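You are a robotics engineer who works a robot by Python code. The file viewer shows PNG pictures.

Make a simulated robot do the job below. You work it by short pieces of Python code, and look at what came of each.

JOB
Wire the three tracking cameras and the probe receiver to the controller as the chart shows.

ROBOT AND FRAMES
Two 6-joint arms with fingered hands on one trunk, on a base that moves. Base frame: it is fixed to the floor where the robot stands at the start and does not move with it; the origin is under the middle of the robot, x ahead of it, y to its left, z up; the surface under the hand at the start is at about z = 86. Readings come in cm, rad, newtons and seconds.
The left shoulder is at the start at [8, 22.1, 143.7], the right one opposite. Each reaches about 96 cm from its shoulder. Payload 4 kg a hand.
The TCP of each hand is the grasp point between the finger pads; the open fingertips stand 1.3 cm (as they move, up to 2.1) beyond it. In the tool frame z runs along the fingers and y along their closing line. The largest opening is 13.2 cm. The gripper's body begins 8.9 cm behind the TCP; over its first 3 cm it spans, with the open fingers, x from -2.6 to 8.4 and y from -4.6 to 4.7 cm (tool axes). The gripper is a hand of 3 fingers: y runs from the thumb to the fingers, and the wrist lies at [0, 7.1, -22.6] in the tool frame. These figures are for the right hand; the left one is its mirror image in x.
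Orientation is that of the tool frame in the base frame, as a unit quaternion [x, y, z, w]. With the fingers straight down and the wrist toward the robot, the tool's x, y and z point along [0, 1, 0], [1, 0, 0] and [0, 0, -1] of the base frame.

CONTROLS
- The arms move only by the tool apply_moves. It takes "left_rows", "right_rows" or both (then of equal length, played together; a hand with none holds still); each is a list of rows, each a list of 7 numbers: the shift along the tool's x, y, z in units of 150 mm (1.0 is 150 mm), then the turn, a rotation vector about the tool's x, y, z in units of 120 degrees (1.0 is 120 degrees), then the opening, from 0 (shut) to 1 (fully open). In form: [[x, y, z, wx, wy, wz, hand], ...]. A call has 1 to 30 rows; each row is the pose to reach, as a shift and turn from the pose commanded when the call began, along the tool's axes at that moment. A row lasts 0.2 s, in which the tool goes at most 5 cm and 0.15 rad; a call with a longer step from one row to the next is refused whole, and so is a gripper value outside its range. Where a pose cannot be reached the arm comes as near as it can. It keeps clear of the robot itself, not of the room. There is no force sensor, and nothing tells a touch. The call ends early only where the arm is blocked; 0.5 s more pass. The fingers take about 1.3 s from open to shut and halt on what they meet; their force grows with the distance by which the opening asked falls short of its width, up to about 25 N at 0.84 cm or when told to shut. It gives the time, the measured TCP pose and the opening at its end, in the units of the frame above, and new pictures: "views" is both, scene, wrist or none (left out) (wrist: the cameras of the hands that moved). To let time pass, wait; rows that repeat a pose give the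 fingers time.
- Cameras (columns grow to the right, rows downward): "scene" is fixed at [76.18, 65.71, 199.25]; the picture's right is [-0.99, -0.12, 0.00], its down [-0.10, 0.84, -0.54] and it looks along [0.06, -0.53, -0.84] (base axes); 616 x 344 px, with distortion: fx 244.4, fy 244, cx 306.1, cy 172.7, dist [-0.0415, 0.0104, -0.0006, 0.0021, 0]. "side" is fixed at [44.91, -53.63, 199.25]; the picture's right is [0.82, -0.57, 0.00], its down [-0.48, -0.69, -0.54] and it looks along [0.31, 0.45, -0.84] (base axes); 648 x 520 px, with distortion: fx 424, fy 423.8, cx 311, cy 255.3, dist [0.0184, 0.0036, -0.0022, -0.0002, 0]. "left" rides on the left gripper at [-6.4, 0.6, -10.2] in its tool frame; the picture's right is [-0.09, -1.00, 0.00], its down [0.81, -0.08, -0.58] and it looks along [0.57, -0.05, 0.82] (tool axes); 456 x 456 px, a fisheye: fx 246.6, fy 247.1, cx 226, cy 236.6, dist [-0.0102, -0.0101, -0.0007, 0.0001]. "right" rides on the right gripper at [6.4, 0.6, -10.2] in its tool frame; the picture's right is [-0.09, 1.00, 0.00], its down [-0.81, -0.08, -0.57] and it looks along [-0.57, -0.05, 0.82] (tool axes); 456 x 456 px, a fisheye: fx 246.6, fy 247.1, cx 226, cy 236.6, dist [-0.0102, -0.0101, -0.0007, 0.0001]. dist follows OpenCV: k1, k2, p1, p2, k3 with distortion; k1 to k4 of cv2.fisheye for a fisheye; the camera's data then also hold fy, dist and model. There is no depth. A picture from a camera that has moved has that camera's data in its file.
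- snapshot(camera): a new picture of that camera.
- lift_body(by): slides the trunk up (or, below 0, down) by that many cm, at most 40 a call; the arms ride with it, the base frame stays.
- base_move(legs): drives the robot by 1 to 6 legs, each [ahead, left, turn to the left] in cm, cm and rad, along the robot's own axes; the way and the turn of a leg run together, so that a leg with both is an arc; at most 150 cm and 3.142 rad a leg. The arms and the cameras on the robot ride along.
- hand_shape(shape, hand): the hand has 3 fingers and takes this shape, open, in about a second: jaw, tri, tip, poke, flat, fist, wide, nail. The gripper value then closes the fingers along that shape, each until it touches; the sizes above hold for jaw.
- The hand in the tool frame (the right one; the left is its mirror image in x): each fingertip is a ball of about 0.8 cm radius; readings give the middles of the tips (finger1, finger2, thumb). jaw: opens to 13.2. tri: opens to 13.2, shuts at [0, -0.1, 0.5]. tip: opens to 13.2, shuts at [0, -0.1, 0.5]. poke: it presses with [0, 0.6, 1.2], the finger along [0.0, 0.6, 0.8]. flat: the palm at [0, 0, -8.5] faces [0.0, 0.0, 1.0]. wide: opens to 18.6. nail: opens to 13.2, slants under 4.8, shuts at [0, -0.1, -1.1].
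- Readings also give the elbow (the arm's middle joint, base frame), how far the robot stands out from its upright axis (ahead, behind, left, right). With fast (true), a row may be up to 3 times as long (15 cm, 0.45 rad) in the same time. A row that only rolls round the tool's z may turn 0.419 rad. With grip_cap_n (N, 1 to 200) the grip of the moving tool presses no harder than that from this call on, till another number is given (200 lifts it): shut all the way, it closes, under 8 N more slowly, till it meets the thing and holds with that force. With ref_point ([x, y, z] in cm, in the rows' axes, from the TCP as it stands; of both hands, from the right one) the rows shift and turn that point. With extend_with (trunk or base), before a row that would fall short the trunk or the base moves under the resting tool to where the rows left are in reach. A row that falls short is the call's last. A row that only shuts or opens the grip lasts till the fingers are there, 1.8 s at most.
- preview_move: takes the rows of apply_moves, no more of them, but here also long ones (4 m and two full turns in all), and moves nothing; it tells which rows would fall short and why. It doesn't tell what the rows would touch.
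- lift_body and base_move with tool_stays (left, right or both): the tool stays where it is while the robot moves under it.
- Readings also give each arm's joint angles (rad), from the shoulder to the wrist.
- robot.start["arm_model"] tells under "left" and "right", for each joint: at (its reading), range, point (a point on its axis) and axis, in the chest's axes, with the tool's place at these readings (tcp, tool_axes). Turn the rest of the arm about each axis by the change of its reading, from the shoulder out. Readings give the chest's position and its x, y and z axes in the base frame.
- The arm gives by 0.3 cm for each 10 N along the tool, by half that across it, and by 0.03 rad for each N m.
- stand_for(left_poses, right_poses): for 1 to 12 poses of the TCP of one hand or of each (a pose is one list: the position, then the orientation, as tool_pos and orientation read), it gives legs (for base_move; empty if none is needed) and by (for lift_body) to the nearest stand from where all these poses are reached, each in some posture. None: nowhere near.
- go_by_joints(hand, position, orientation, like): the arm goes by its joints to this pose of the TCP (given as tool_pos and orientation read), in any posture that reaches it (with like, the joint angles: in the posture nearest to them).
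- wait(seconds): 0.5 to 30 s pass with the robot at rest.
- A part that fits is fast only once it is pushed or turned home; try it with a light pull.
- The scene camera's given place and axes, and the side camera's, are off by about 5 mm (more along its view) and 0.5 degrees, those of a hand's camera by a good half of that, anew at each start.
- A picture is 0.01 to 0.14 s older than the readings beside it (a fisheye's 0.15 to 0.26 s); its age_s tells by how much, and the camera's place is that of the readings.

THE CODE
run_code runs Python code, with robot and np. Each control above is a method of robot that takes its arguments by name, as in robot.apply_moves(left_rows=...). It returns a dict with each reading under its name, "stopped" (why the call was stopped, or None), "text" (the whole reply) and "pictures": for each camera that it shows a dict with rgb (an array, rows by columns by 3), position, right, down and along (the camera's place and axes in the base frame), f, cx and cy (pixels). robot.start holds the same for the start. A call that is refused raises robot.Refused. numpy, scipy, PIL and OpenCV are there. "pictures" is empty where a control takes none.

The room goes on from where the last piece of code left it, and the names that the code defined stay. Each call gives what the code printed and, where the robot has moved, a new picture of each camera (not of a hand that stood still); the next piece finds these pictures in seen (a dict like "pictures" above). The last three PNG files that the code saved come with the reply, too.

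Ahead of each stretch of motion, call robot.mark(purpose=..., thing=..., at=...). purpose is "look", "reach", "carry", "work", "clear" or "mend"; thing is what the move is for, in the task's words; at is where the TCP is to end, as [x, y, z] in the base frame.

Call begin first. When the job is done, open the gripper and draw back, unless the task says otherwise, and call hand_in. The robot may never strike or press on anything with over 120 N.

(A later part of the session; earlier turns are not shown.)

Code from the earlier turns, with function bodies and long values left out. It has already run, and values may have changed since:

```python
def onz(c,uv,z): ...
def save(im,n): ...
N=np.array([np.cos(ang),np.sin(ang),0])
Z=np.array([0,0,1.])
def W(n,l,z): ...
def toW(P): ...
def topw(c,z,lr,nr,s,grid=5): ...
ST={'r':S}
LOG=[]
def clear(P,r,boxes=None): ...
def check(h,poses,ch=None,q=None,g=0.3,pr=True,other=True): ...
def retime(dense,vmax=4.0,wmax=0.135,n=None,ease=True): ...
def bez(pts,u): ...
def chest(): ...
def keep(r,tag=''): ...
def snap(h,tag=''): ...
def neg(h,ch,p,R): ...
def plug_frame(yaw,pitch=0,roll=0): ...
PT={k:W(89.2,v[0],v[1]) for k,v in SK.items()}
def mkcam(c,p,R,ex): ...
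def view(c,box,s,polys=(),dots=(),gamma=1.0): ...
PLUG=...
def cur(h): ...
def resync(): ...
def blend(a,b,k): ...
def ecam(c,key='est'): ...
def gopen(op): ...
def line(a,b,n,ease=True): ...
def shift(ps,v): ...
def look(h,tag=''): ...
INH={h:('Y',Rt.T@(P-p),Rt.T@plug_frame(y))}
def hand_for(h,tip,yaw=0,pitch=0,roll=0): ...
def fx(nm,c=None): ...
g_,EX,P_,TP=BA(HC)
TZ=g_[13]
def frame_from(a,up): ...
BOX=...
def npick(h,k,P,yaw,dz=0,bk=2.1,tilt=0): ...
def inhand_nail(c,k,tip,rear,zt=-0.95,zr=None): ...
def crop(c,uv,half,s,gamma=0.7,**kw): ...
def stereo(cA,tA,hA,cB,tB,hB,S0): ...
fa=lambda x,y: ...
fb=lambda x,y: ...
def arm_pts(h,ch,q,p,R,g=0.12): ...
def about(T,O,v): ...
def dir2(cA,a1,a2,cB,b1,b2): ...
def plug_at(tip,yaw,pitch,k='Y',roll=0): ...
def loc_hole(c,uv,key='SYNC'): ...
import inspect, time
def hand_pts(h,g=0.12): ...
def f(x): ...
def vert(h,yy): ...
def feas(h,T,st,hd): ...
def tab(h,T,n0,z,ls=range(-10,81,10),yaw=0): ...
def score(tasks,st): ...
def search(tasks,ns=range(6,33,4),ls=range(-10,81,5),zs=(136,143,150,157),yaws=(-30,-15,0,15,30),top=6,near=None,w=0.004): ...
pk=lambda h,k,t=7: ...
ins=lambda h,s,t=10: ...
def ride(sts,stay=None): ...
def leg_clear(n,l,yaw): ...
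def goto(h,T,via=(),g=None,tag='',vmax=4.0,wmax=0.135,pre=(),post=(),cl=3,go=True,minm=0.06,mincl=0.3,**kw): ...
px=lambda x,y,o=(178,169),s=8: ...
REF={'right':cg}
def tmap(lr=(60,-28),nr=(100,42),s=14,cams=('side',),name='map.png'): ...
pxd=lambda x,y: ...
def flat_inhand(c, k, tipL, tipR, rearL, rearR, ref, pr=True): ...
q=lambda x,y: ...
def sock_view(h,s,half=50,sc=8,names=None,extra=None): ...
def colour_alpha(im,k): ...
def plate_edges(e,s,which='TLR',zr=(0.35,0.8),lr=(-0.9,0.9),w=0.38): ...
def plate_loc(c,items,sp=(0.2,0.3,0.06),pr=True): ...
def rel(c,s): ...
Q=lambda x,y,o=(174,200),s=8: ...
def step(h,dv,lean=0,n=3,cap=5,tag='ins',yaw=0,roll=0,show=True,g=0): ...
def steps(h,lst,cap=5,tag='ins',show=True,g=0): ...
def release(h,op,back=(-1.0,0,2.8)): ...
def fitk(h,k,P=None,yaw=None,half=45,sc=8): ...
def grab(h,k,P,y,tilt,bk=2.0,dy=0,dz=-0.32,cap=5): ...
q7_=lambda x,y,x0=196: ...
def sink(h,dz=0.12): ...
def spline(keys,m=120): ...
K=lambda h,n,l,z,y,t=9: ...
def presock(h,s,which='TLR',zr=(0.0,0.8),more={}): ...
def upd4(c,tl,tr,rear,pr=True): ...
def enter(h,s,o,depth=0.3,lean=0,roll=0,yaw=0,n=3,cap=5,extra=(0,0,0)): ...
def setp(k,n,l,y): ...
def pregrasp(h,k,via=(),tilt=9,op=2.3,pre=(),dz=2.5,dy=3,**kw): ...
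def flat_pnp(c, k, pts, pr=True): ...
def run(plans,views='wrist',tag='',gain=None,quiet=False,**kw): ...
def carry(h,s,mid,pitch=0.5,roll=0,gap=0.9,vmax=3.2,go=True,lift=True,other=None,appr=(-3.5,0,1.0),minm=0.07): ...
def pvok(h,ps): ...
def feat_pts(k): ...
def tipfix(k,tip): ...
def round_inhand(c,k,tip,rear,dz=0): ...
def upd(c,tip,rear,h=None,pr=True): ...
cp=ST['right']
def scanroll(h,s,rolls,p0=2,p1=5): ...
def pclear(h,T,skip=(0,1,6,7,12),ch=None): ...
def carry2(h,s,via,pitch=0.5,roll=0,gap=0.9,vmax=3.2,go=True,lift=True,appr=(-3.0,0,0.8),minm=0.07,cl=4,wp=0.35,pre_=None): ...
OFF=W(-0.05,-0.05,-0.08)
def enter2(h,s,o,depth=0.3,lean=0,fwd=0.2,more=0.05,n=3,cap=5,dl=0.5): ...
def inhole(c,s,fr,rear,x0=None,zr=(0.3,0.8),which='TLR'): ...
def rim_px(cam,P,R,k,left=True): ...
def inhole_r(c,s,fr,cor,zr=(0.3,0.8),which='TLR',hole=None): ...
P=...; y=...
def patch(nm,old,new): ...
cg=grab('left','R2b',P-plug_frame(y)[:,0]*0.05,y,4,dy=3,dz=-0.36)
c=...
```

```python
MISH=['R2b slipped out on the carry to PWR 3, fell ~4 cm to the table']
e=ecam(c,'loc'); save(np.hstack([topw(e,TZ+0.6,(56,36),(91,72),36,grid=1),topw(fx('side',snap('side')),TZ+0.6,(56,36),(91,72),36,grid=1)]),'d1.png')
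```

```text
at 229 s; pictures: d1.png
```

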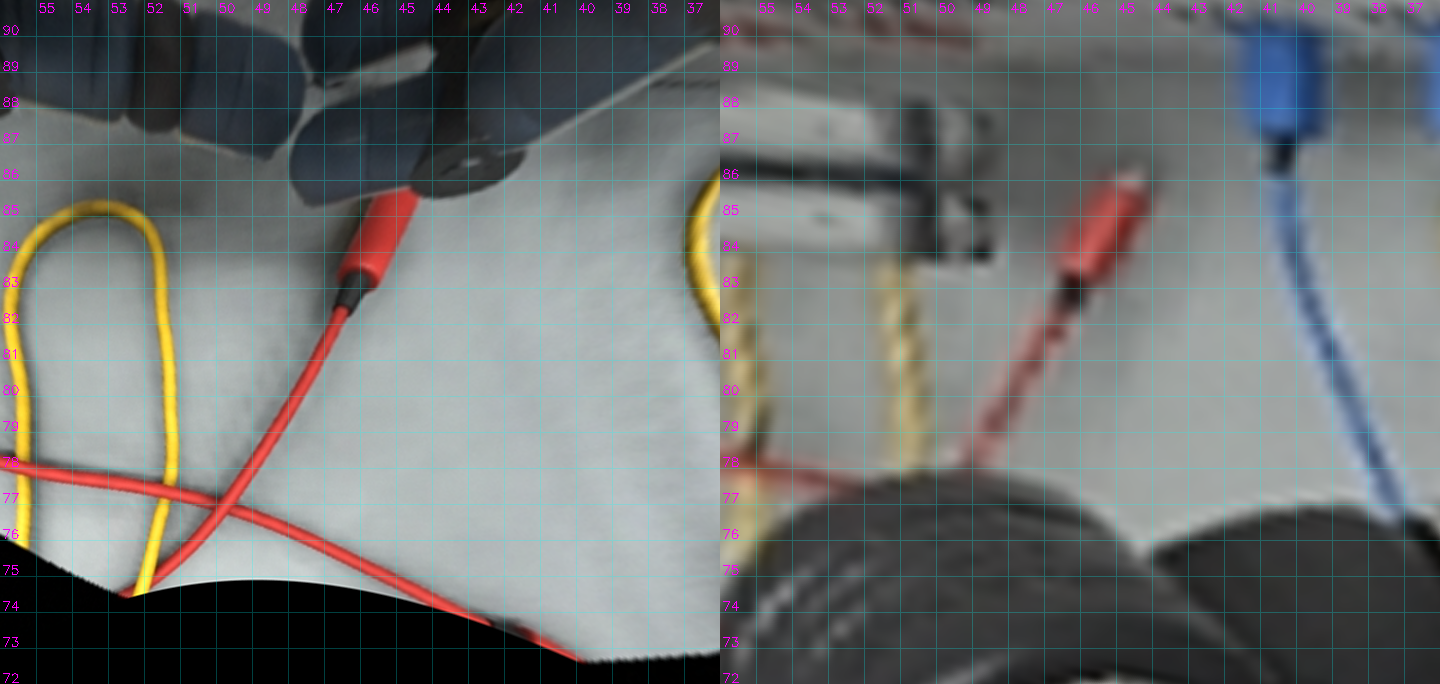

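```python
setp('R2b',84.55,45.45,-28)
T=shift(npick('left','R',PT['R2b'],-28,2.3,2.0,0),-OFF); T=about(T,T[0],-3*Z); T0=cur('left')
ps=retime([(bez([T0[0],T0[0]+W(-1.5,-1,0.6),T[0]],u),blend(T0,T,u)[1]) for u in np.linspace(0,1,30)],3,0.12); d=check('left',ps,g=0.15)
hp,hr=hand_pts('left',0.15); Tg=shift(T,-2.65*Z); print(clear(hp[:-1]@Tg[1].T+Tg[0],hr[:-1],BOX[:-1]))
if d['marg']>0.1 and d['clear'][0]>0.15:
    robot.mark(purpose='mend',thing='dropped red power plug',at=T[0].tolist())
    r=run({'left':(ps,gopen(1.9))},tag='preR2b'); P,y=fitk('left','R2b')
```

```text
left {'n': 8, 'marg': np.float64(0.44), 'at': 7, 'jstep': np.float64(0.11), 'clear': (0.8, 0, 15), 'cat': 7, 'other': np.float64(15.0), 'qend': [-0.75, 0.64, 0.47, -0.7, -1.34, -1.12]}
(0.8, 0, 15)
left W [83.94 45.77 88.28] err [-0.09 -0.03 -0.04] [-0.2 -0.1  0.2] open 1.94  t 232.1
plug moved by [-0.08  0.03] yaw -27.2 rms 0.215 1085
crop origin 187 174 scale 8
at 232 s; pictures: scene, left, side, d1.png
```

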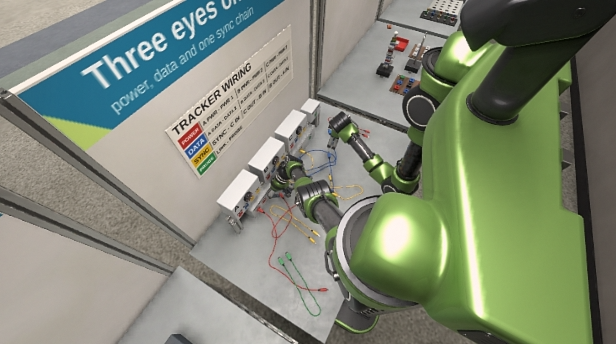

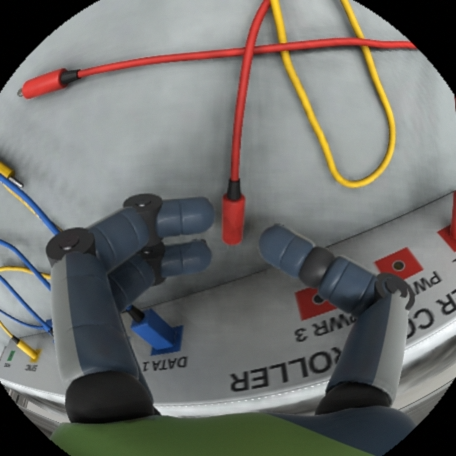

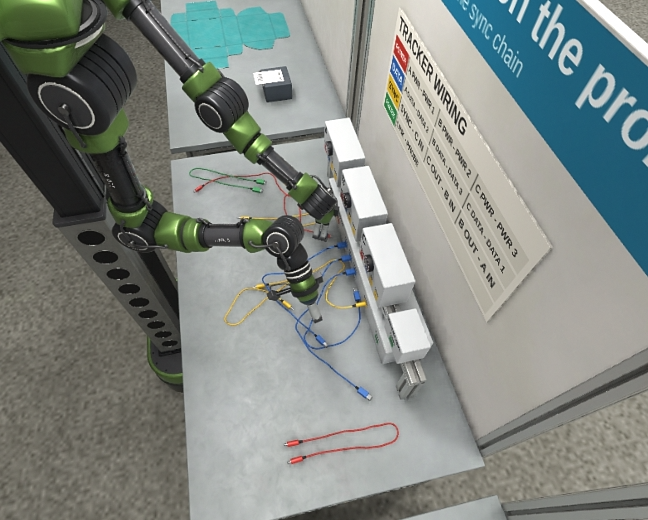

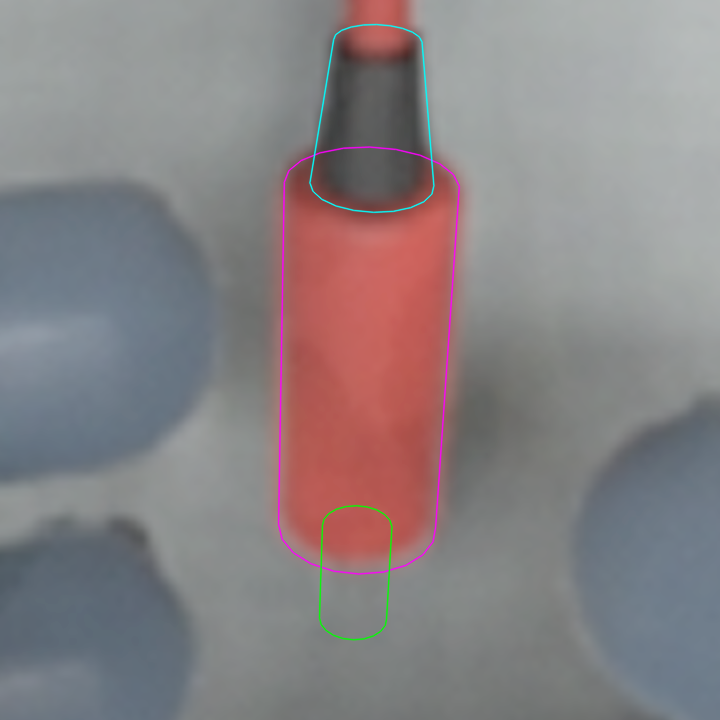

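```python
Tg=npick('left','R',P,y,-0.4,2.0,0); Tg=about(Tg,Tg[0],-3*Z); q=neg('left',chest(),*Tg); print(q)
if q is None or q[2]<0.45:
    r=keep(robot.lift_body(by=-4,tool_stays='left')); T_old=cur('left'); resync(); print(toW(cur('left')[0]-T_old[0]).round(2),toW(cur('right')[0]).round(1))
    c=look('left'); P,y=fitk('left','R2b')
cg=grab('left','R2b',P-plug_frame(y)[:,0]*0.05,y,0,dy=3,dz=-0.42)
```

```text
None
[ 0.05 -0.13  0.15] [72.3 14.  98.8]
plug moved by [ 0.05 -0.15] yaw -26.8 rms 0.22 1074
crop origin 187 174 scale 8
0.49
left W [84.1 45.8 85.7] err [0.07 0.13 0.18] [ 0.  -0.2  0.2] open 2.04  t 234.7
left W [84.   45.61 85.79] err [-0.04 -0.06  0.27] [-0.1 -0.2  0.2] open 0.91 [[-1.21, 1.12, -0.99], [1.18, 0.96, -0.99], [0.0, -1.38, -1.32]] t 235.6
at 236 s; pictures: scene, right, left, side, d1.png
```

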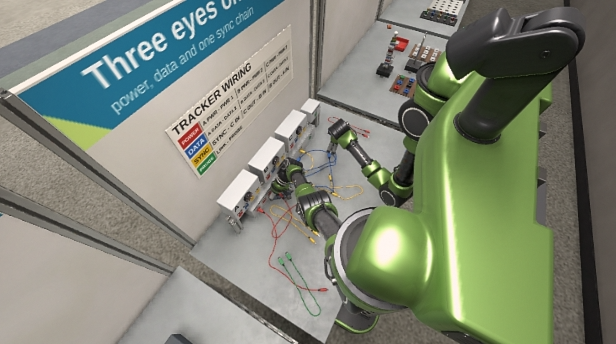

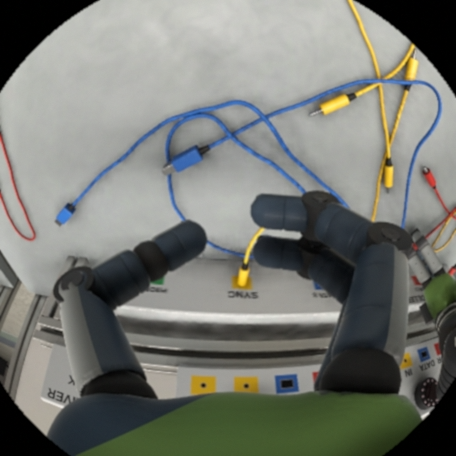

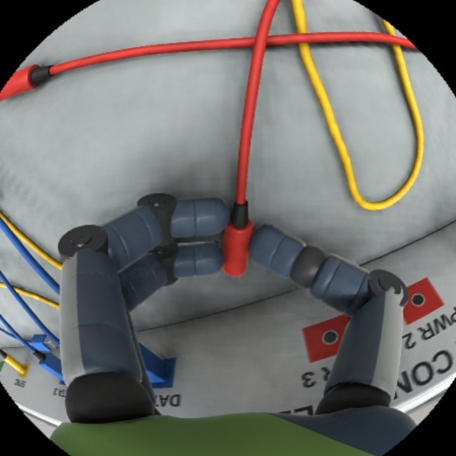

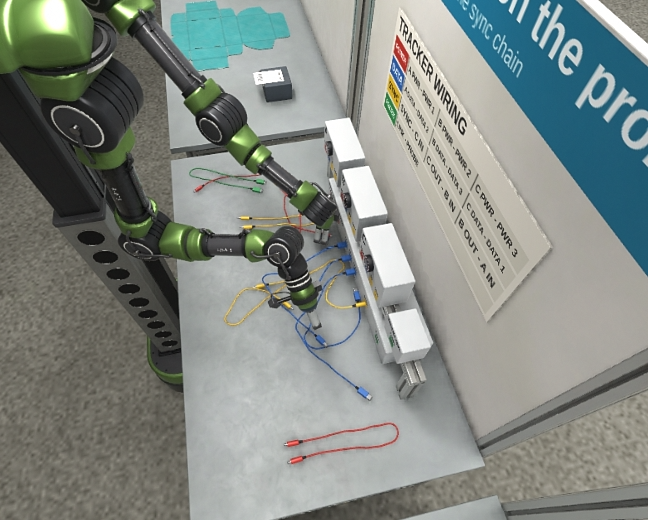

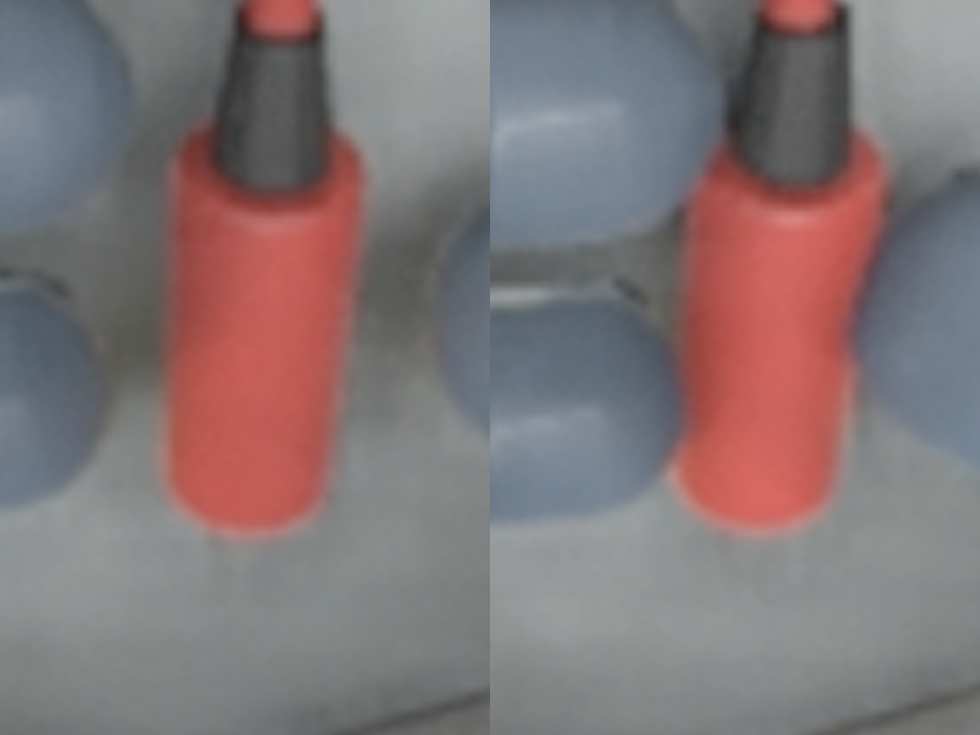

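```python
T0=cur('left'); r=run({'left':([shift(T0,Z*0.2)]*4,0)},tag='seat',grip_cap_n=5); cg2=ST['left']
save(np.hstack([view(x,(196,200,266,305),7,gamma=0.6) for x in (cg,cg2)]),'d1.png')
```

```text
left W [83.98 45.7  85.64] err [-0.05  0.03 -0.08] [ 0.  -0.1  0.2] open 1.02 [[-1.21, 1.15, -1.15], [1.2, 1.11, -1.12], [-0.04, -1.31, -1.33]] t 236.5
at 237 s; pictures: scene, side, d1.png
```

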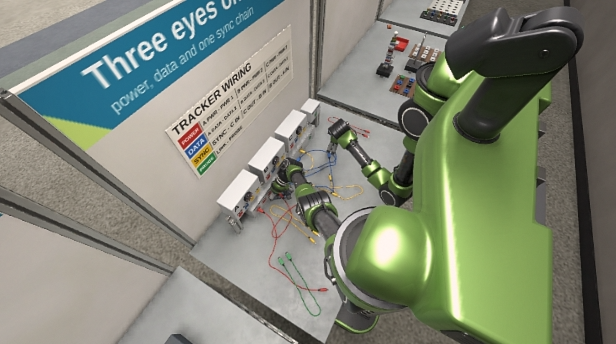

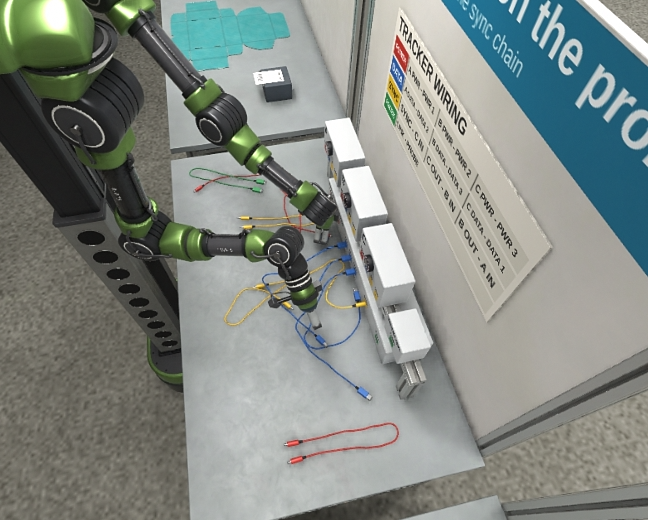

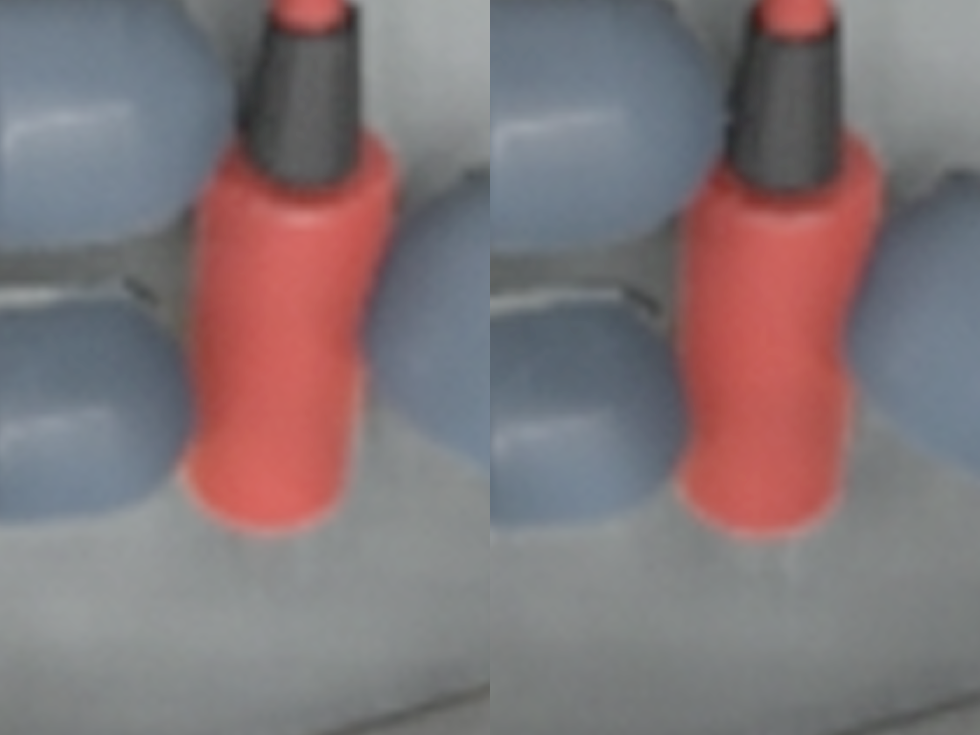

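```python
def round_inhand2(c,k,front,rear,zax=None,dz=0):
    d=PLUG[k]; pg,Rg=c['meas']; e=mkcam(c,pg,Rg,EX[c['name']]); a=d['Lb']/2
    A=onz(e,front,TZ+dz+d['t']-0.1); B=onz(e,rear,TZ+dz+d['t']/2+0.33); v=A-B; v[2]=0; Rw=frame_from(v,Z); P=(A+B)/2; P[2]=TZ+dz+d['t']/2
    print('len %.2f'%np.linalg.norm(v),'mid',(Rg.T@(P-pg)).round(2),'front',(Rg.T@(P+a*Rw[:,0]-pg)).round(2),'dir',(Rg.T@Rw[:,0]).round(3)); return k,Rg.T@(P-pg),Rg.T@Rw
cgo=[x for x in LOG if x['name']=='left' and x.get('tag')=='shut'][-2]
_=round_inhand2(cgo,'R',q7_(760,545),q7_(772,214)); INH['left']=round_inhand2(cg2,'R',q7_(762,537),q7_(785,195))
_=round_inhand2(cp,'R',q7_(716,497),q7_(724,184))
```

```text
len 2.87 mid [ 0.82 -0.12 -0.8 ] front [ 2.18 -0.24 -0.71] dir [ 0.994 -0.086  0.068]
len 2.69 mid [ 0.51 -0.12 -1.06] front [ 1.87 -0.2  -1.06] dir [ 0.998 -0.059  0.001]
len 2.80 mid [-0.78 -0.07 -0.77] front [-2.13 -0.22 -0.63] dir [-0.989 -0.108  0.103]
at 237 s; pictures: none, as the robot has not moved
```

```python
scanroll('left','P3',(-18,-14,-10,-6),6.3,10)
S=PT['P3']; Tp=hand_for('left',S-0.8*N-OFF,0,6.3,-13); T0=cur('left'); pre=[shift(T0,Z*0.8*i+W(-0.1*i,0,0)) for i in (1,2,3)]
ps=pre+retime([(bez([pre[-1][0],pre[-1][0]+W(-0.8,1.2,1.2),Tp[0]+W(-1.5,0,0.2),Tp[0]],u),blend(pre[-1],Tp,min(1,u*1.15))[1]) for u in np.linspace(0,1,40)],2,0.1); d=check('left',ps,g=0.1)
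if d['marg']>0.1 and d['clear'][0]>0.1:
    robot.mark(purpose='carry',thing='red power plug to PWR 3',at=Tp[0].tolist())
    r=run({'left':(ps,0)},tag='preP3',grip_cap_n=5); c=presock('left','P3')
```

```text
-18 (-0.5, 1, 25, 0.49) (-0.6, 1, 25, 0.54)
-14 (-0.4, 1, 25, 0.45) (-0.5, 1, 25, 0.5)
-10 (-0.5, 1, 24, 0.42) (-0.6, 1, 24, 0.47)
-6 (-0.5, 1, 24, 0.4) (-0.6, 1, 24, 0.44)
left {'n': 11, 'marg': np.float64(0.41), 'at': 7, 'jstep': np.float64(0.12), 'clear': (0.2, 1, 24), 'cat': 10, 'other': np.float64(12.5), 'qend': [-0.62, 0.43, 0.98, -0.46, -1.58, -0.94]}
left W [85.79 48.26 88.62] err [-0.12  0.13 -0.01] [ 0.2 -0.   0. ] open 0.0 [[-1.21, 0.28, -1.16], [1.21, 0.27, -1.18], [-0.05, -0.57, -1.3]] t 239.2
loc-cmd [-0.08  0.12 -0.15] loc-meas [ 0.04 -0.01 -0.14] res {'T': 0.01, 'L': 0.03, 'R': 0.03}
tip-socket [-0.83  0.17 -0.07] yaw 0.0 pitch 6.3 roll -12.8 lean 6.2
at 240 s; pictures: scene, left, side, d1.png
```

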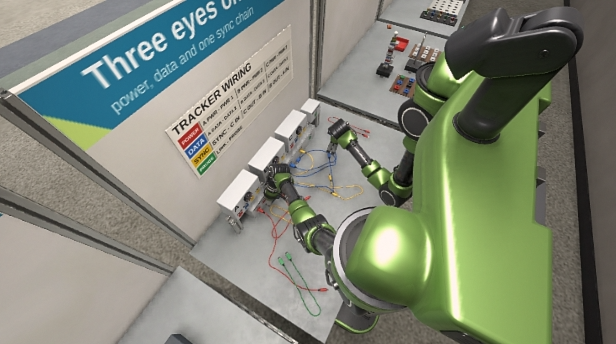

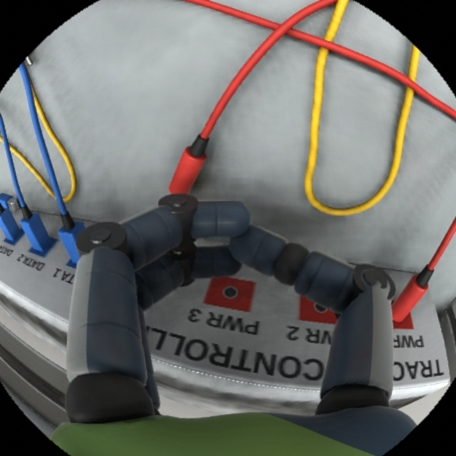

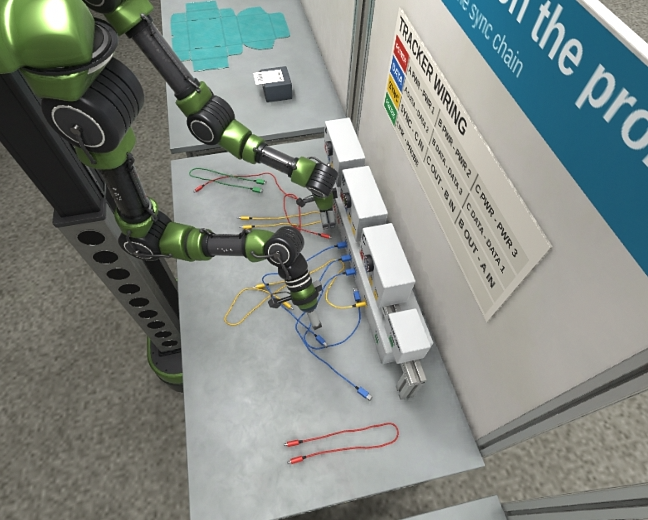

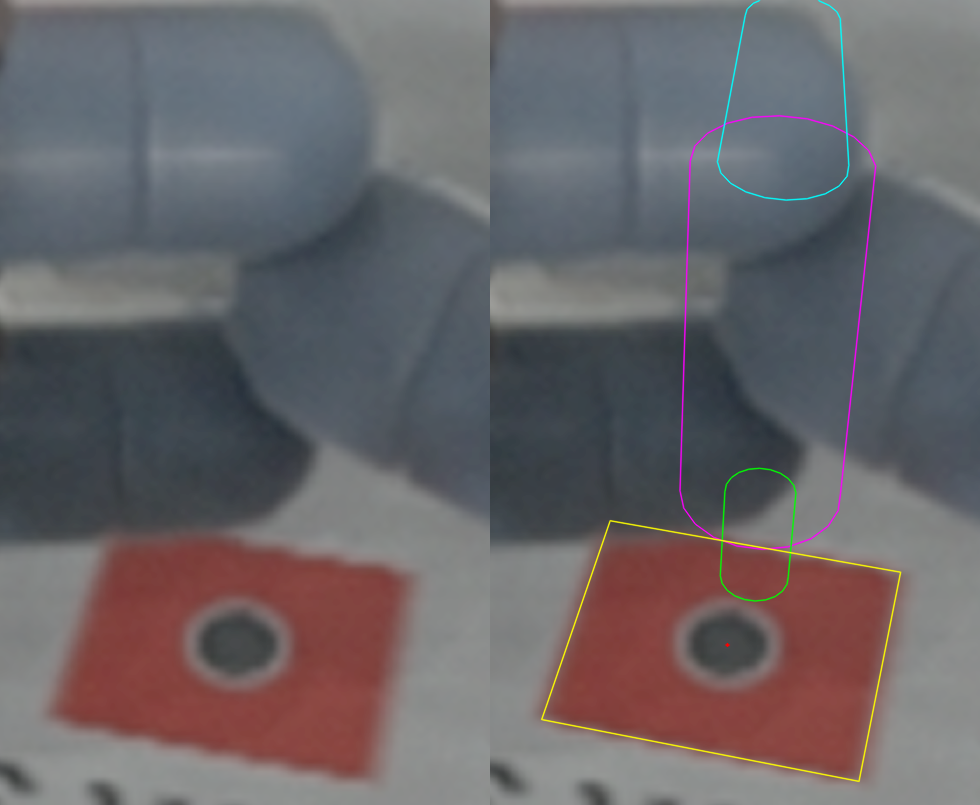

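```python
MISH.append('R2b slipped out a second time, fell ~3 cm')
e=ecam(c,'loc'); save(np.hstack([topw(e,TZ+0.6,(56,36),(91,72),36,grid=1),topw(fx('side',snap('side')),TZ+0.6,(56,36),(91,72),36,grid=1)]),'d1.png')
```

```text
at 242 s; pictures: d1.png
```

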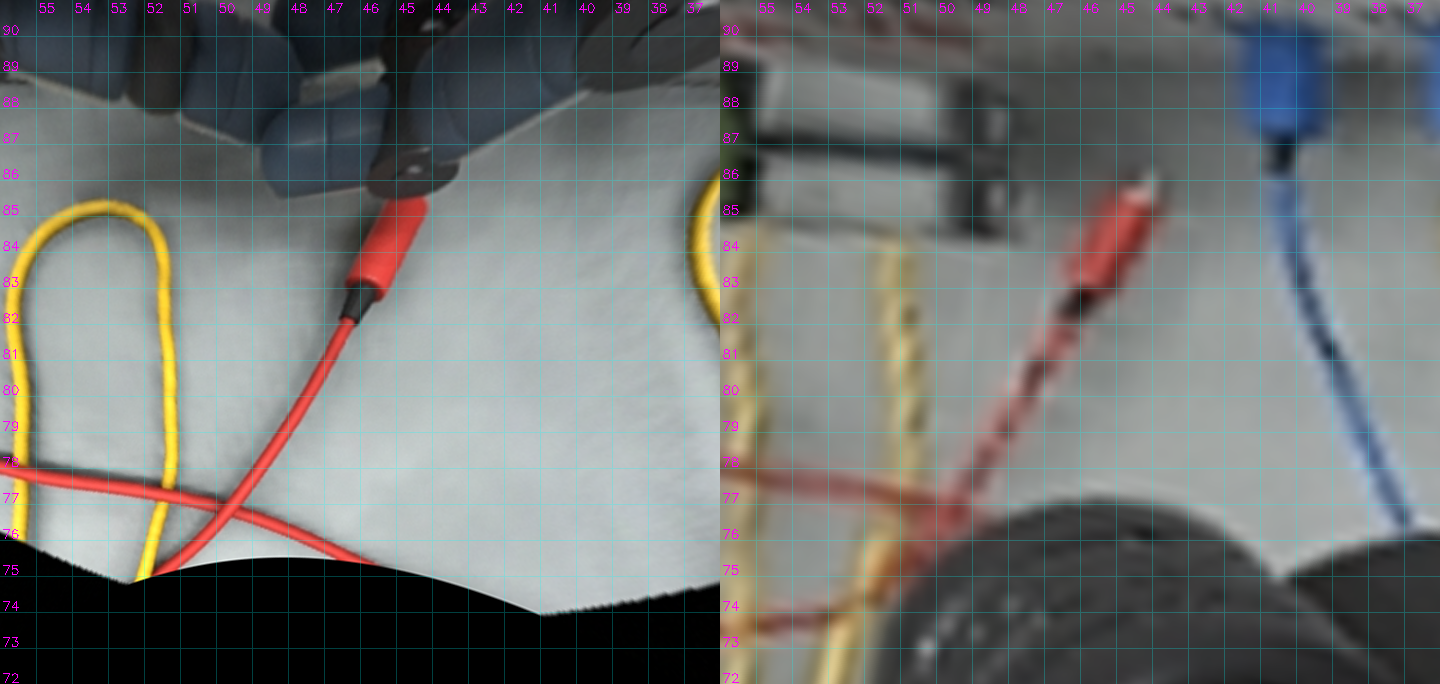

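```python
setp('R2b',84.25,45.2,-28)
T=shift(npick('left','R',PT['R2b'],-28,2.0,2.05,0),-OFF); T=about(T,T[0],-3*Z); T0=cur('left')
ps=retime([(bez([T0[0],T0[0]+W(-1.5,-1,0.6),T[0]],u),blend(T0,T,u)[1]) for u in np.linspace(0,1,30)],3,0.12); d=check('left',ps,g=0.15)
if d['marg']>0.1 and d['clear'][0]>0.1:
    robot.mark(purpose='mend',thing='dropped red power plug',at=T[0].tolist())
    r=run({'left':(ps,gopen(1.9))},tag='preR2b'); P,y=fitk('left','R2b')
def grab2(h,k,P,y,tilt=0,bk=2.05,dy=3,dz=-0.25,cap=5,op=None):
    s=1 if h=='right' else -1; T=npick(h,k[0],P,y,dz+1.2*np.sin(np.radians(tilt)),bk,tilt); T=about(T,T[0],Z*dy*s)
    robot.mark(purpose='reach',thing={'B':'blue data plug','R':'red power plug','Y':'yellow sync plug','G':'green probe plug'}[k[0]],at=T[0].tolist())
    ps=line(cur(h),T,3); r=run({h:(ps,None)},tag='down'); cd=ST[h]
    r=run({h:([T]*3,0)},tag='shut',grip_cap_n=cap); cg=ST[h]; REF[h]=cg
    save(np.hstack([view(x,(196,200,266,305),7,gamma=0.6) for x in (cd,cg)]),'d1.png'); return cg
cg=grab2('left','R2b',P,y)
```

```text
left {'n': 7, 'marg': np.float64(0.42), 'at': 0, 'jstep': np.float64(0.07), 'clear': (0.3, 1, 24), 'cat': 0, 'other': np.float64(12.5), 'qend': [-0.76, 0.54, 0.76, -0.68, -1.49, -1.24]}
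left W [83.54 45.74 88.01] err [-0.15  0.17 -0.01] [0.1 0.1 0. ] open 1.94  t 243.6
plug moved by [-0.06 -0.28] yaw -28.5 rms 0.227 1080
crop origin 183 181 scale 8
left W [83.57 45.52 85.8 ] err [-0.07  0.22  0.11] [0.2 0.  0. ] open 2.04  t 244.7
left W [83.58 45.49 85.76] err [-0.05  0.19  0.07] [0.2 0.1 0. ] open 0.87 [[-1.13, 1.14, -1.13], [1.22, 1.13, -1.12], [0.01, -1.32, -1.33]] t 246.0
at 246 s; pictures: scene, left, side, d1.png
```

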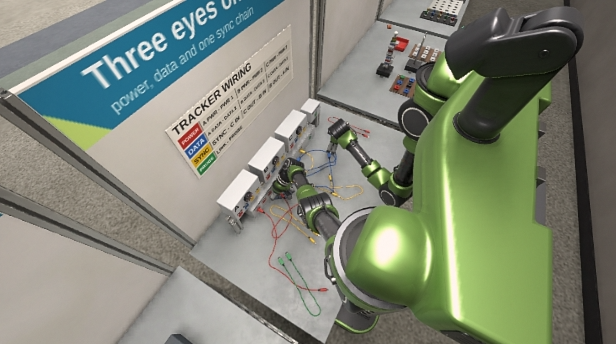

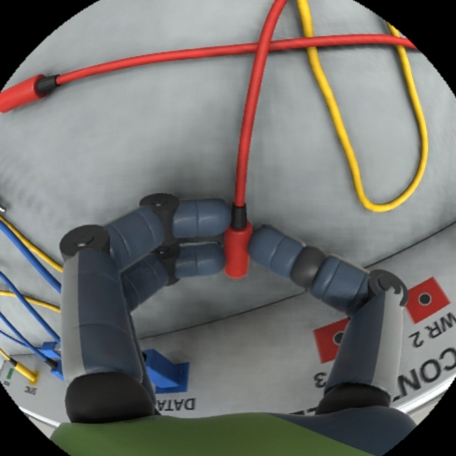

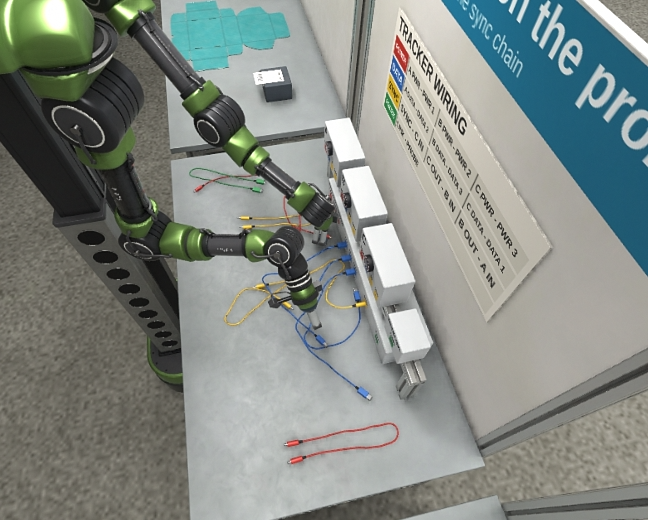

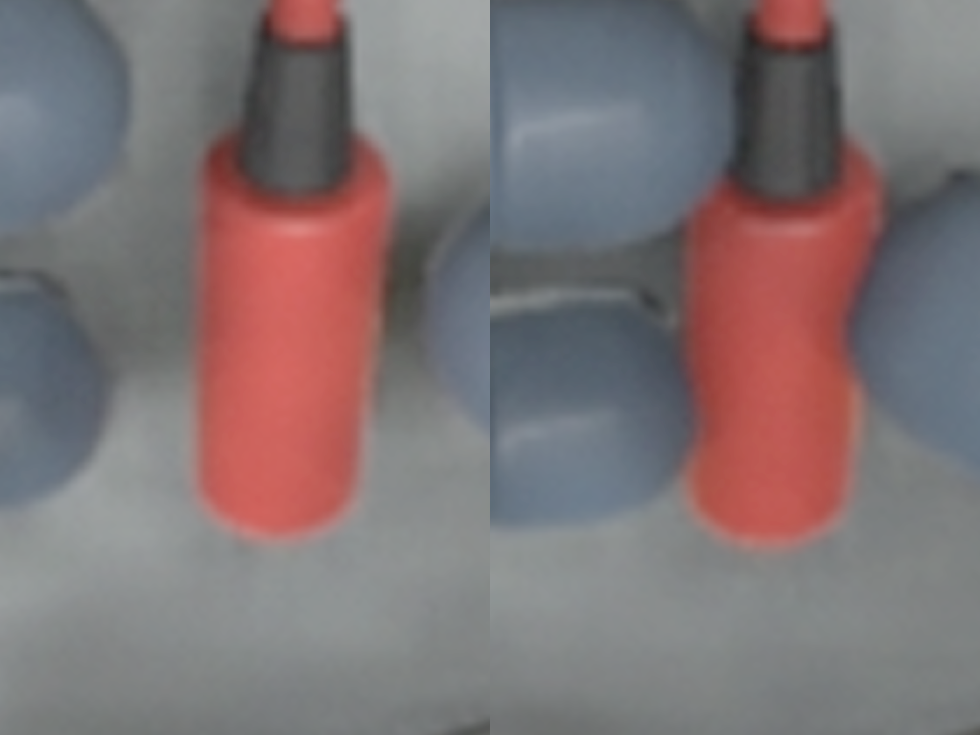

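```python
T0=cur('left'); r=run({'left':(line(T0,shift(T0,Z*0.55),4,False),0)},tag='seat',grip_cap_n=5); c1=ST['left']; time.sleep(1.0); c2=look('left')
save(np.hstack([view(x,(196,200,266,305),7,gamma=0.6) for x in (cg,c1,c2)]),'d1.png')
```

```text
left W [83.51 45.4  86.18] err [-0.13  0.1  -0.06] [ 0.3  0.2 -0. ] open 0.72 [[-1.13, 1.14, -1.13], [1.22, 1.13, -1.12], [0.07, -1.26, -1.22]] t 247.2
at 247 s; pictures: scene, left, side, d1.png
```

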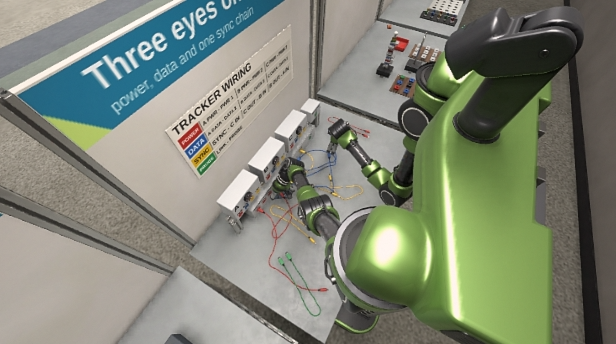

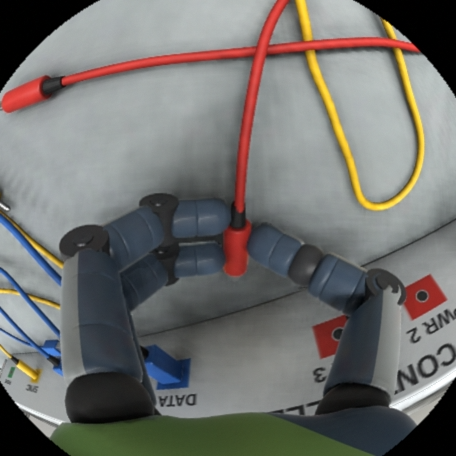

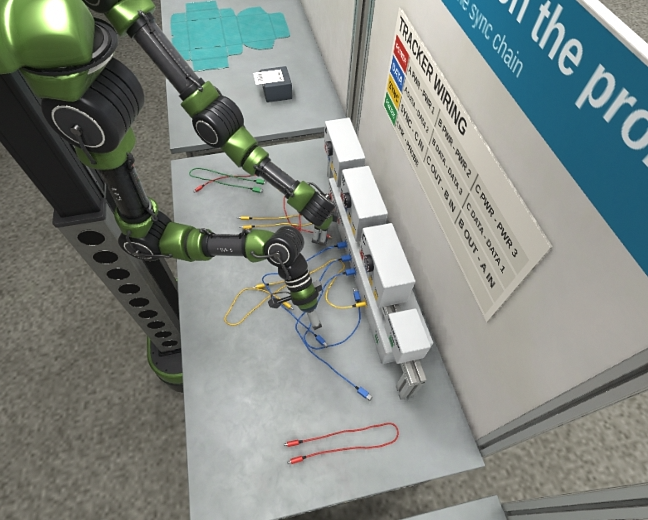

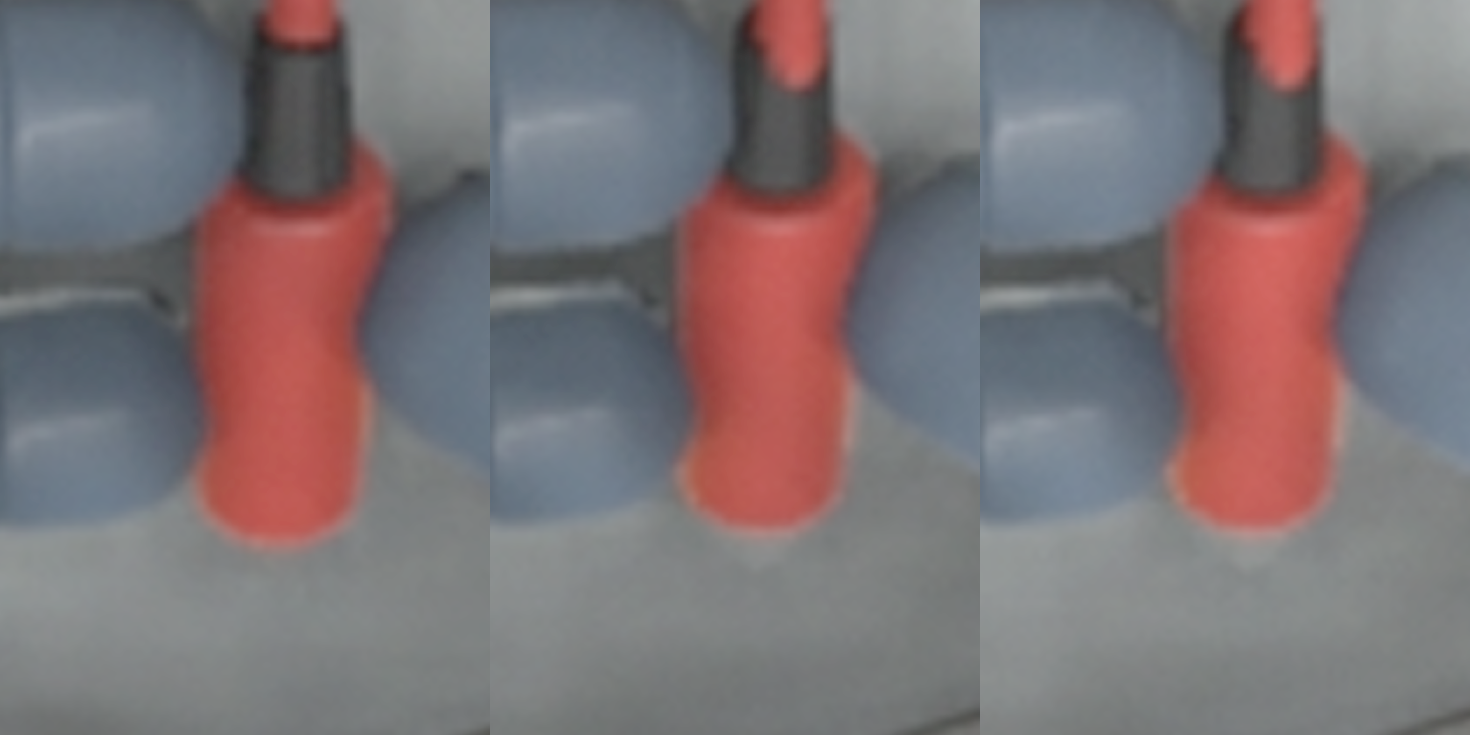

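```python
robot.mark(purpose='carry',thing='red power plug to PWR 3',at=(PT['P3']-3*N).tolist())
T0=cur('left'); r=run({'left':(line(T0,shift(T0,W(-0.3,0.3,2.6)),6,False),0)},tag='seat',grip_cap_n=5); c3=ST['left']
save(np.hstack([view(x,(196,200,266,305),7,gamma=0.6) for x in (c1,c3)]),'d1.png')
```

```text
left W [83.24 45.7  88.89] err [-0.1   0.1   0.05] [0.2 0.2 0. ] open 0.73 [[-1.13, 1.14, -1.13], [1.22, 1.13, -1.12], [0.07, -1.26, -1.22]] t 248.9
at 249 s; pictures: scene, left, side, d1.png
```

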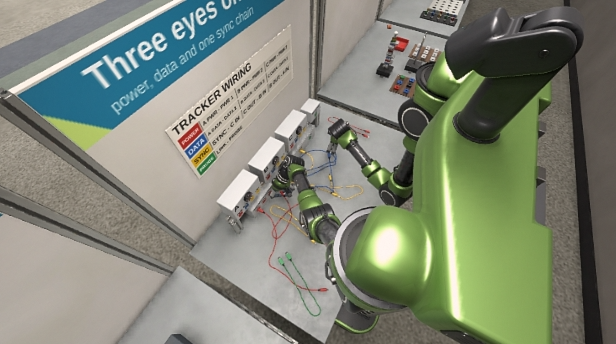

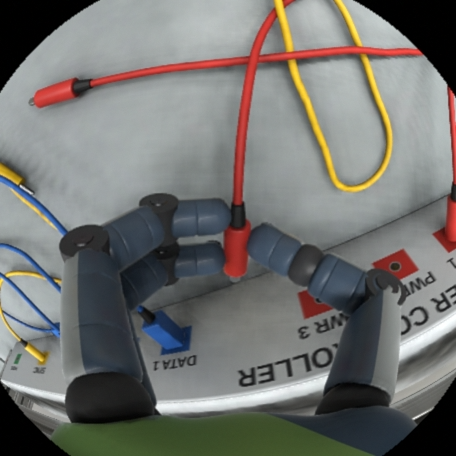

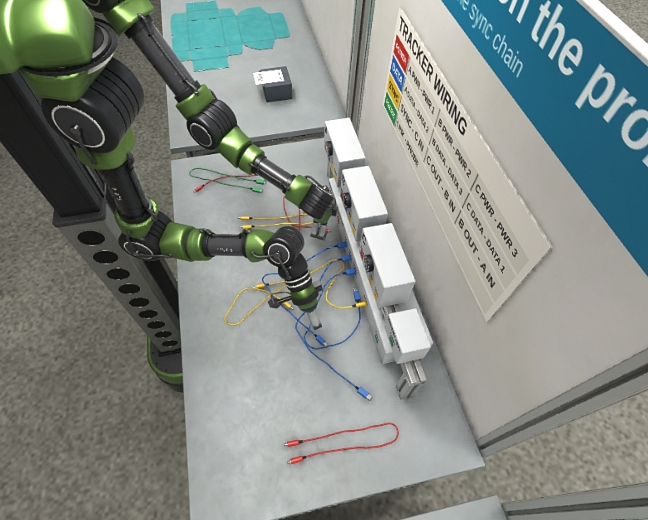

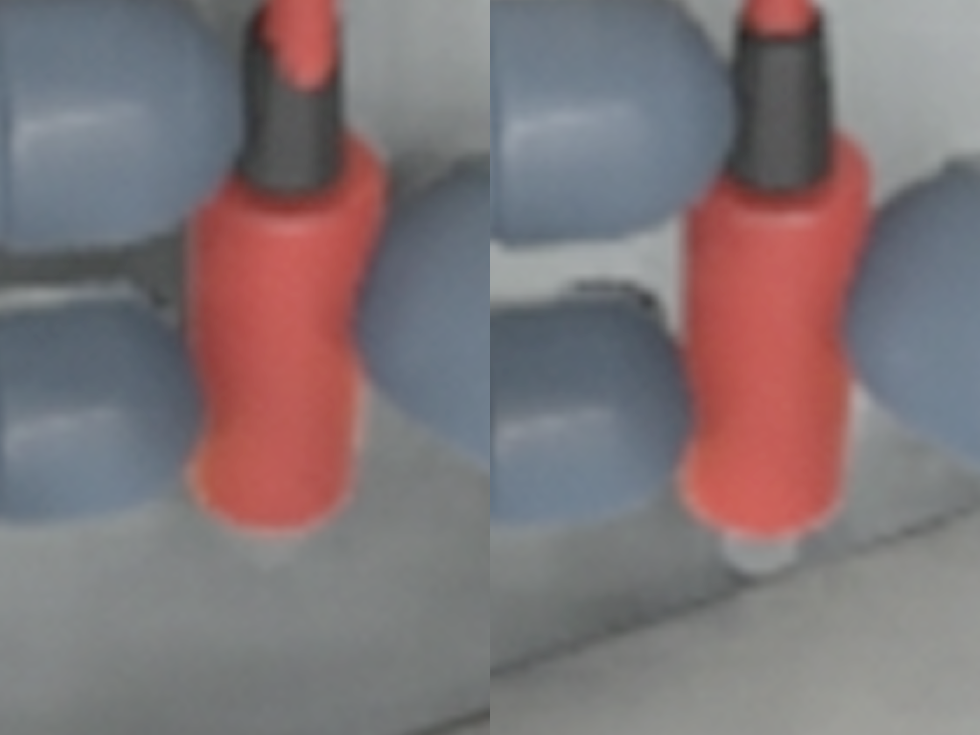

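```python
import inspect
for nm in ('scene','side'): ST[nm]=snap(nm); ST[nm]['name']=nm
c=look('left')
save(view(ST['side'],(0,0,648,520),2),'a.png')
tmap(lr=(85,-25),nr=(96,42),s=17,cams=('side',))
save(view(c,(0,0,456,456),3,gamma=0.7),'b.png')
```

```text
at 249 s; pictures: a.png, map.png, b.png
```

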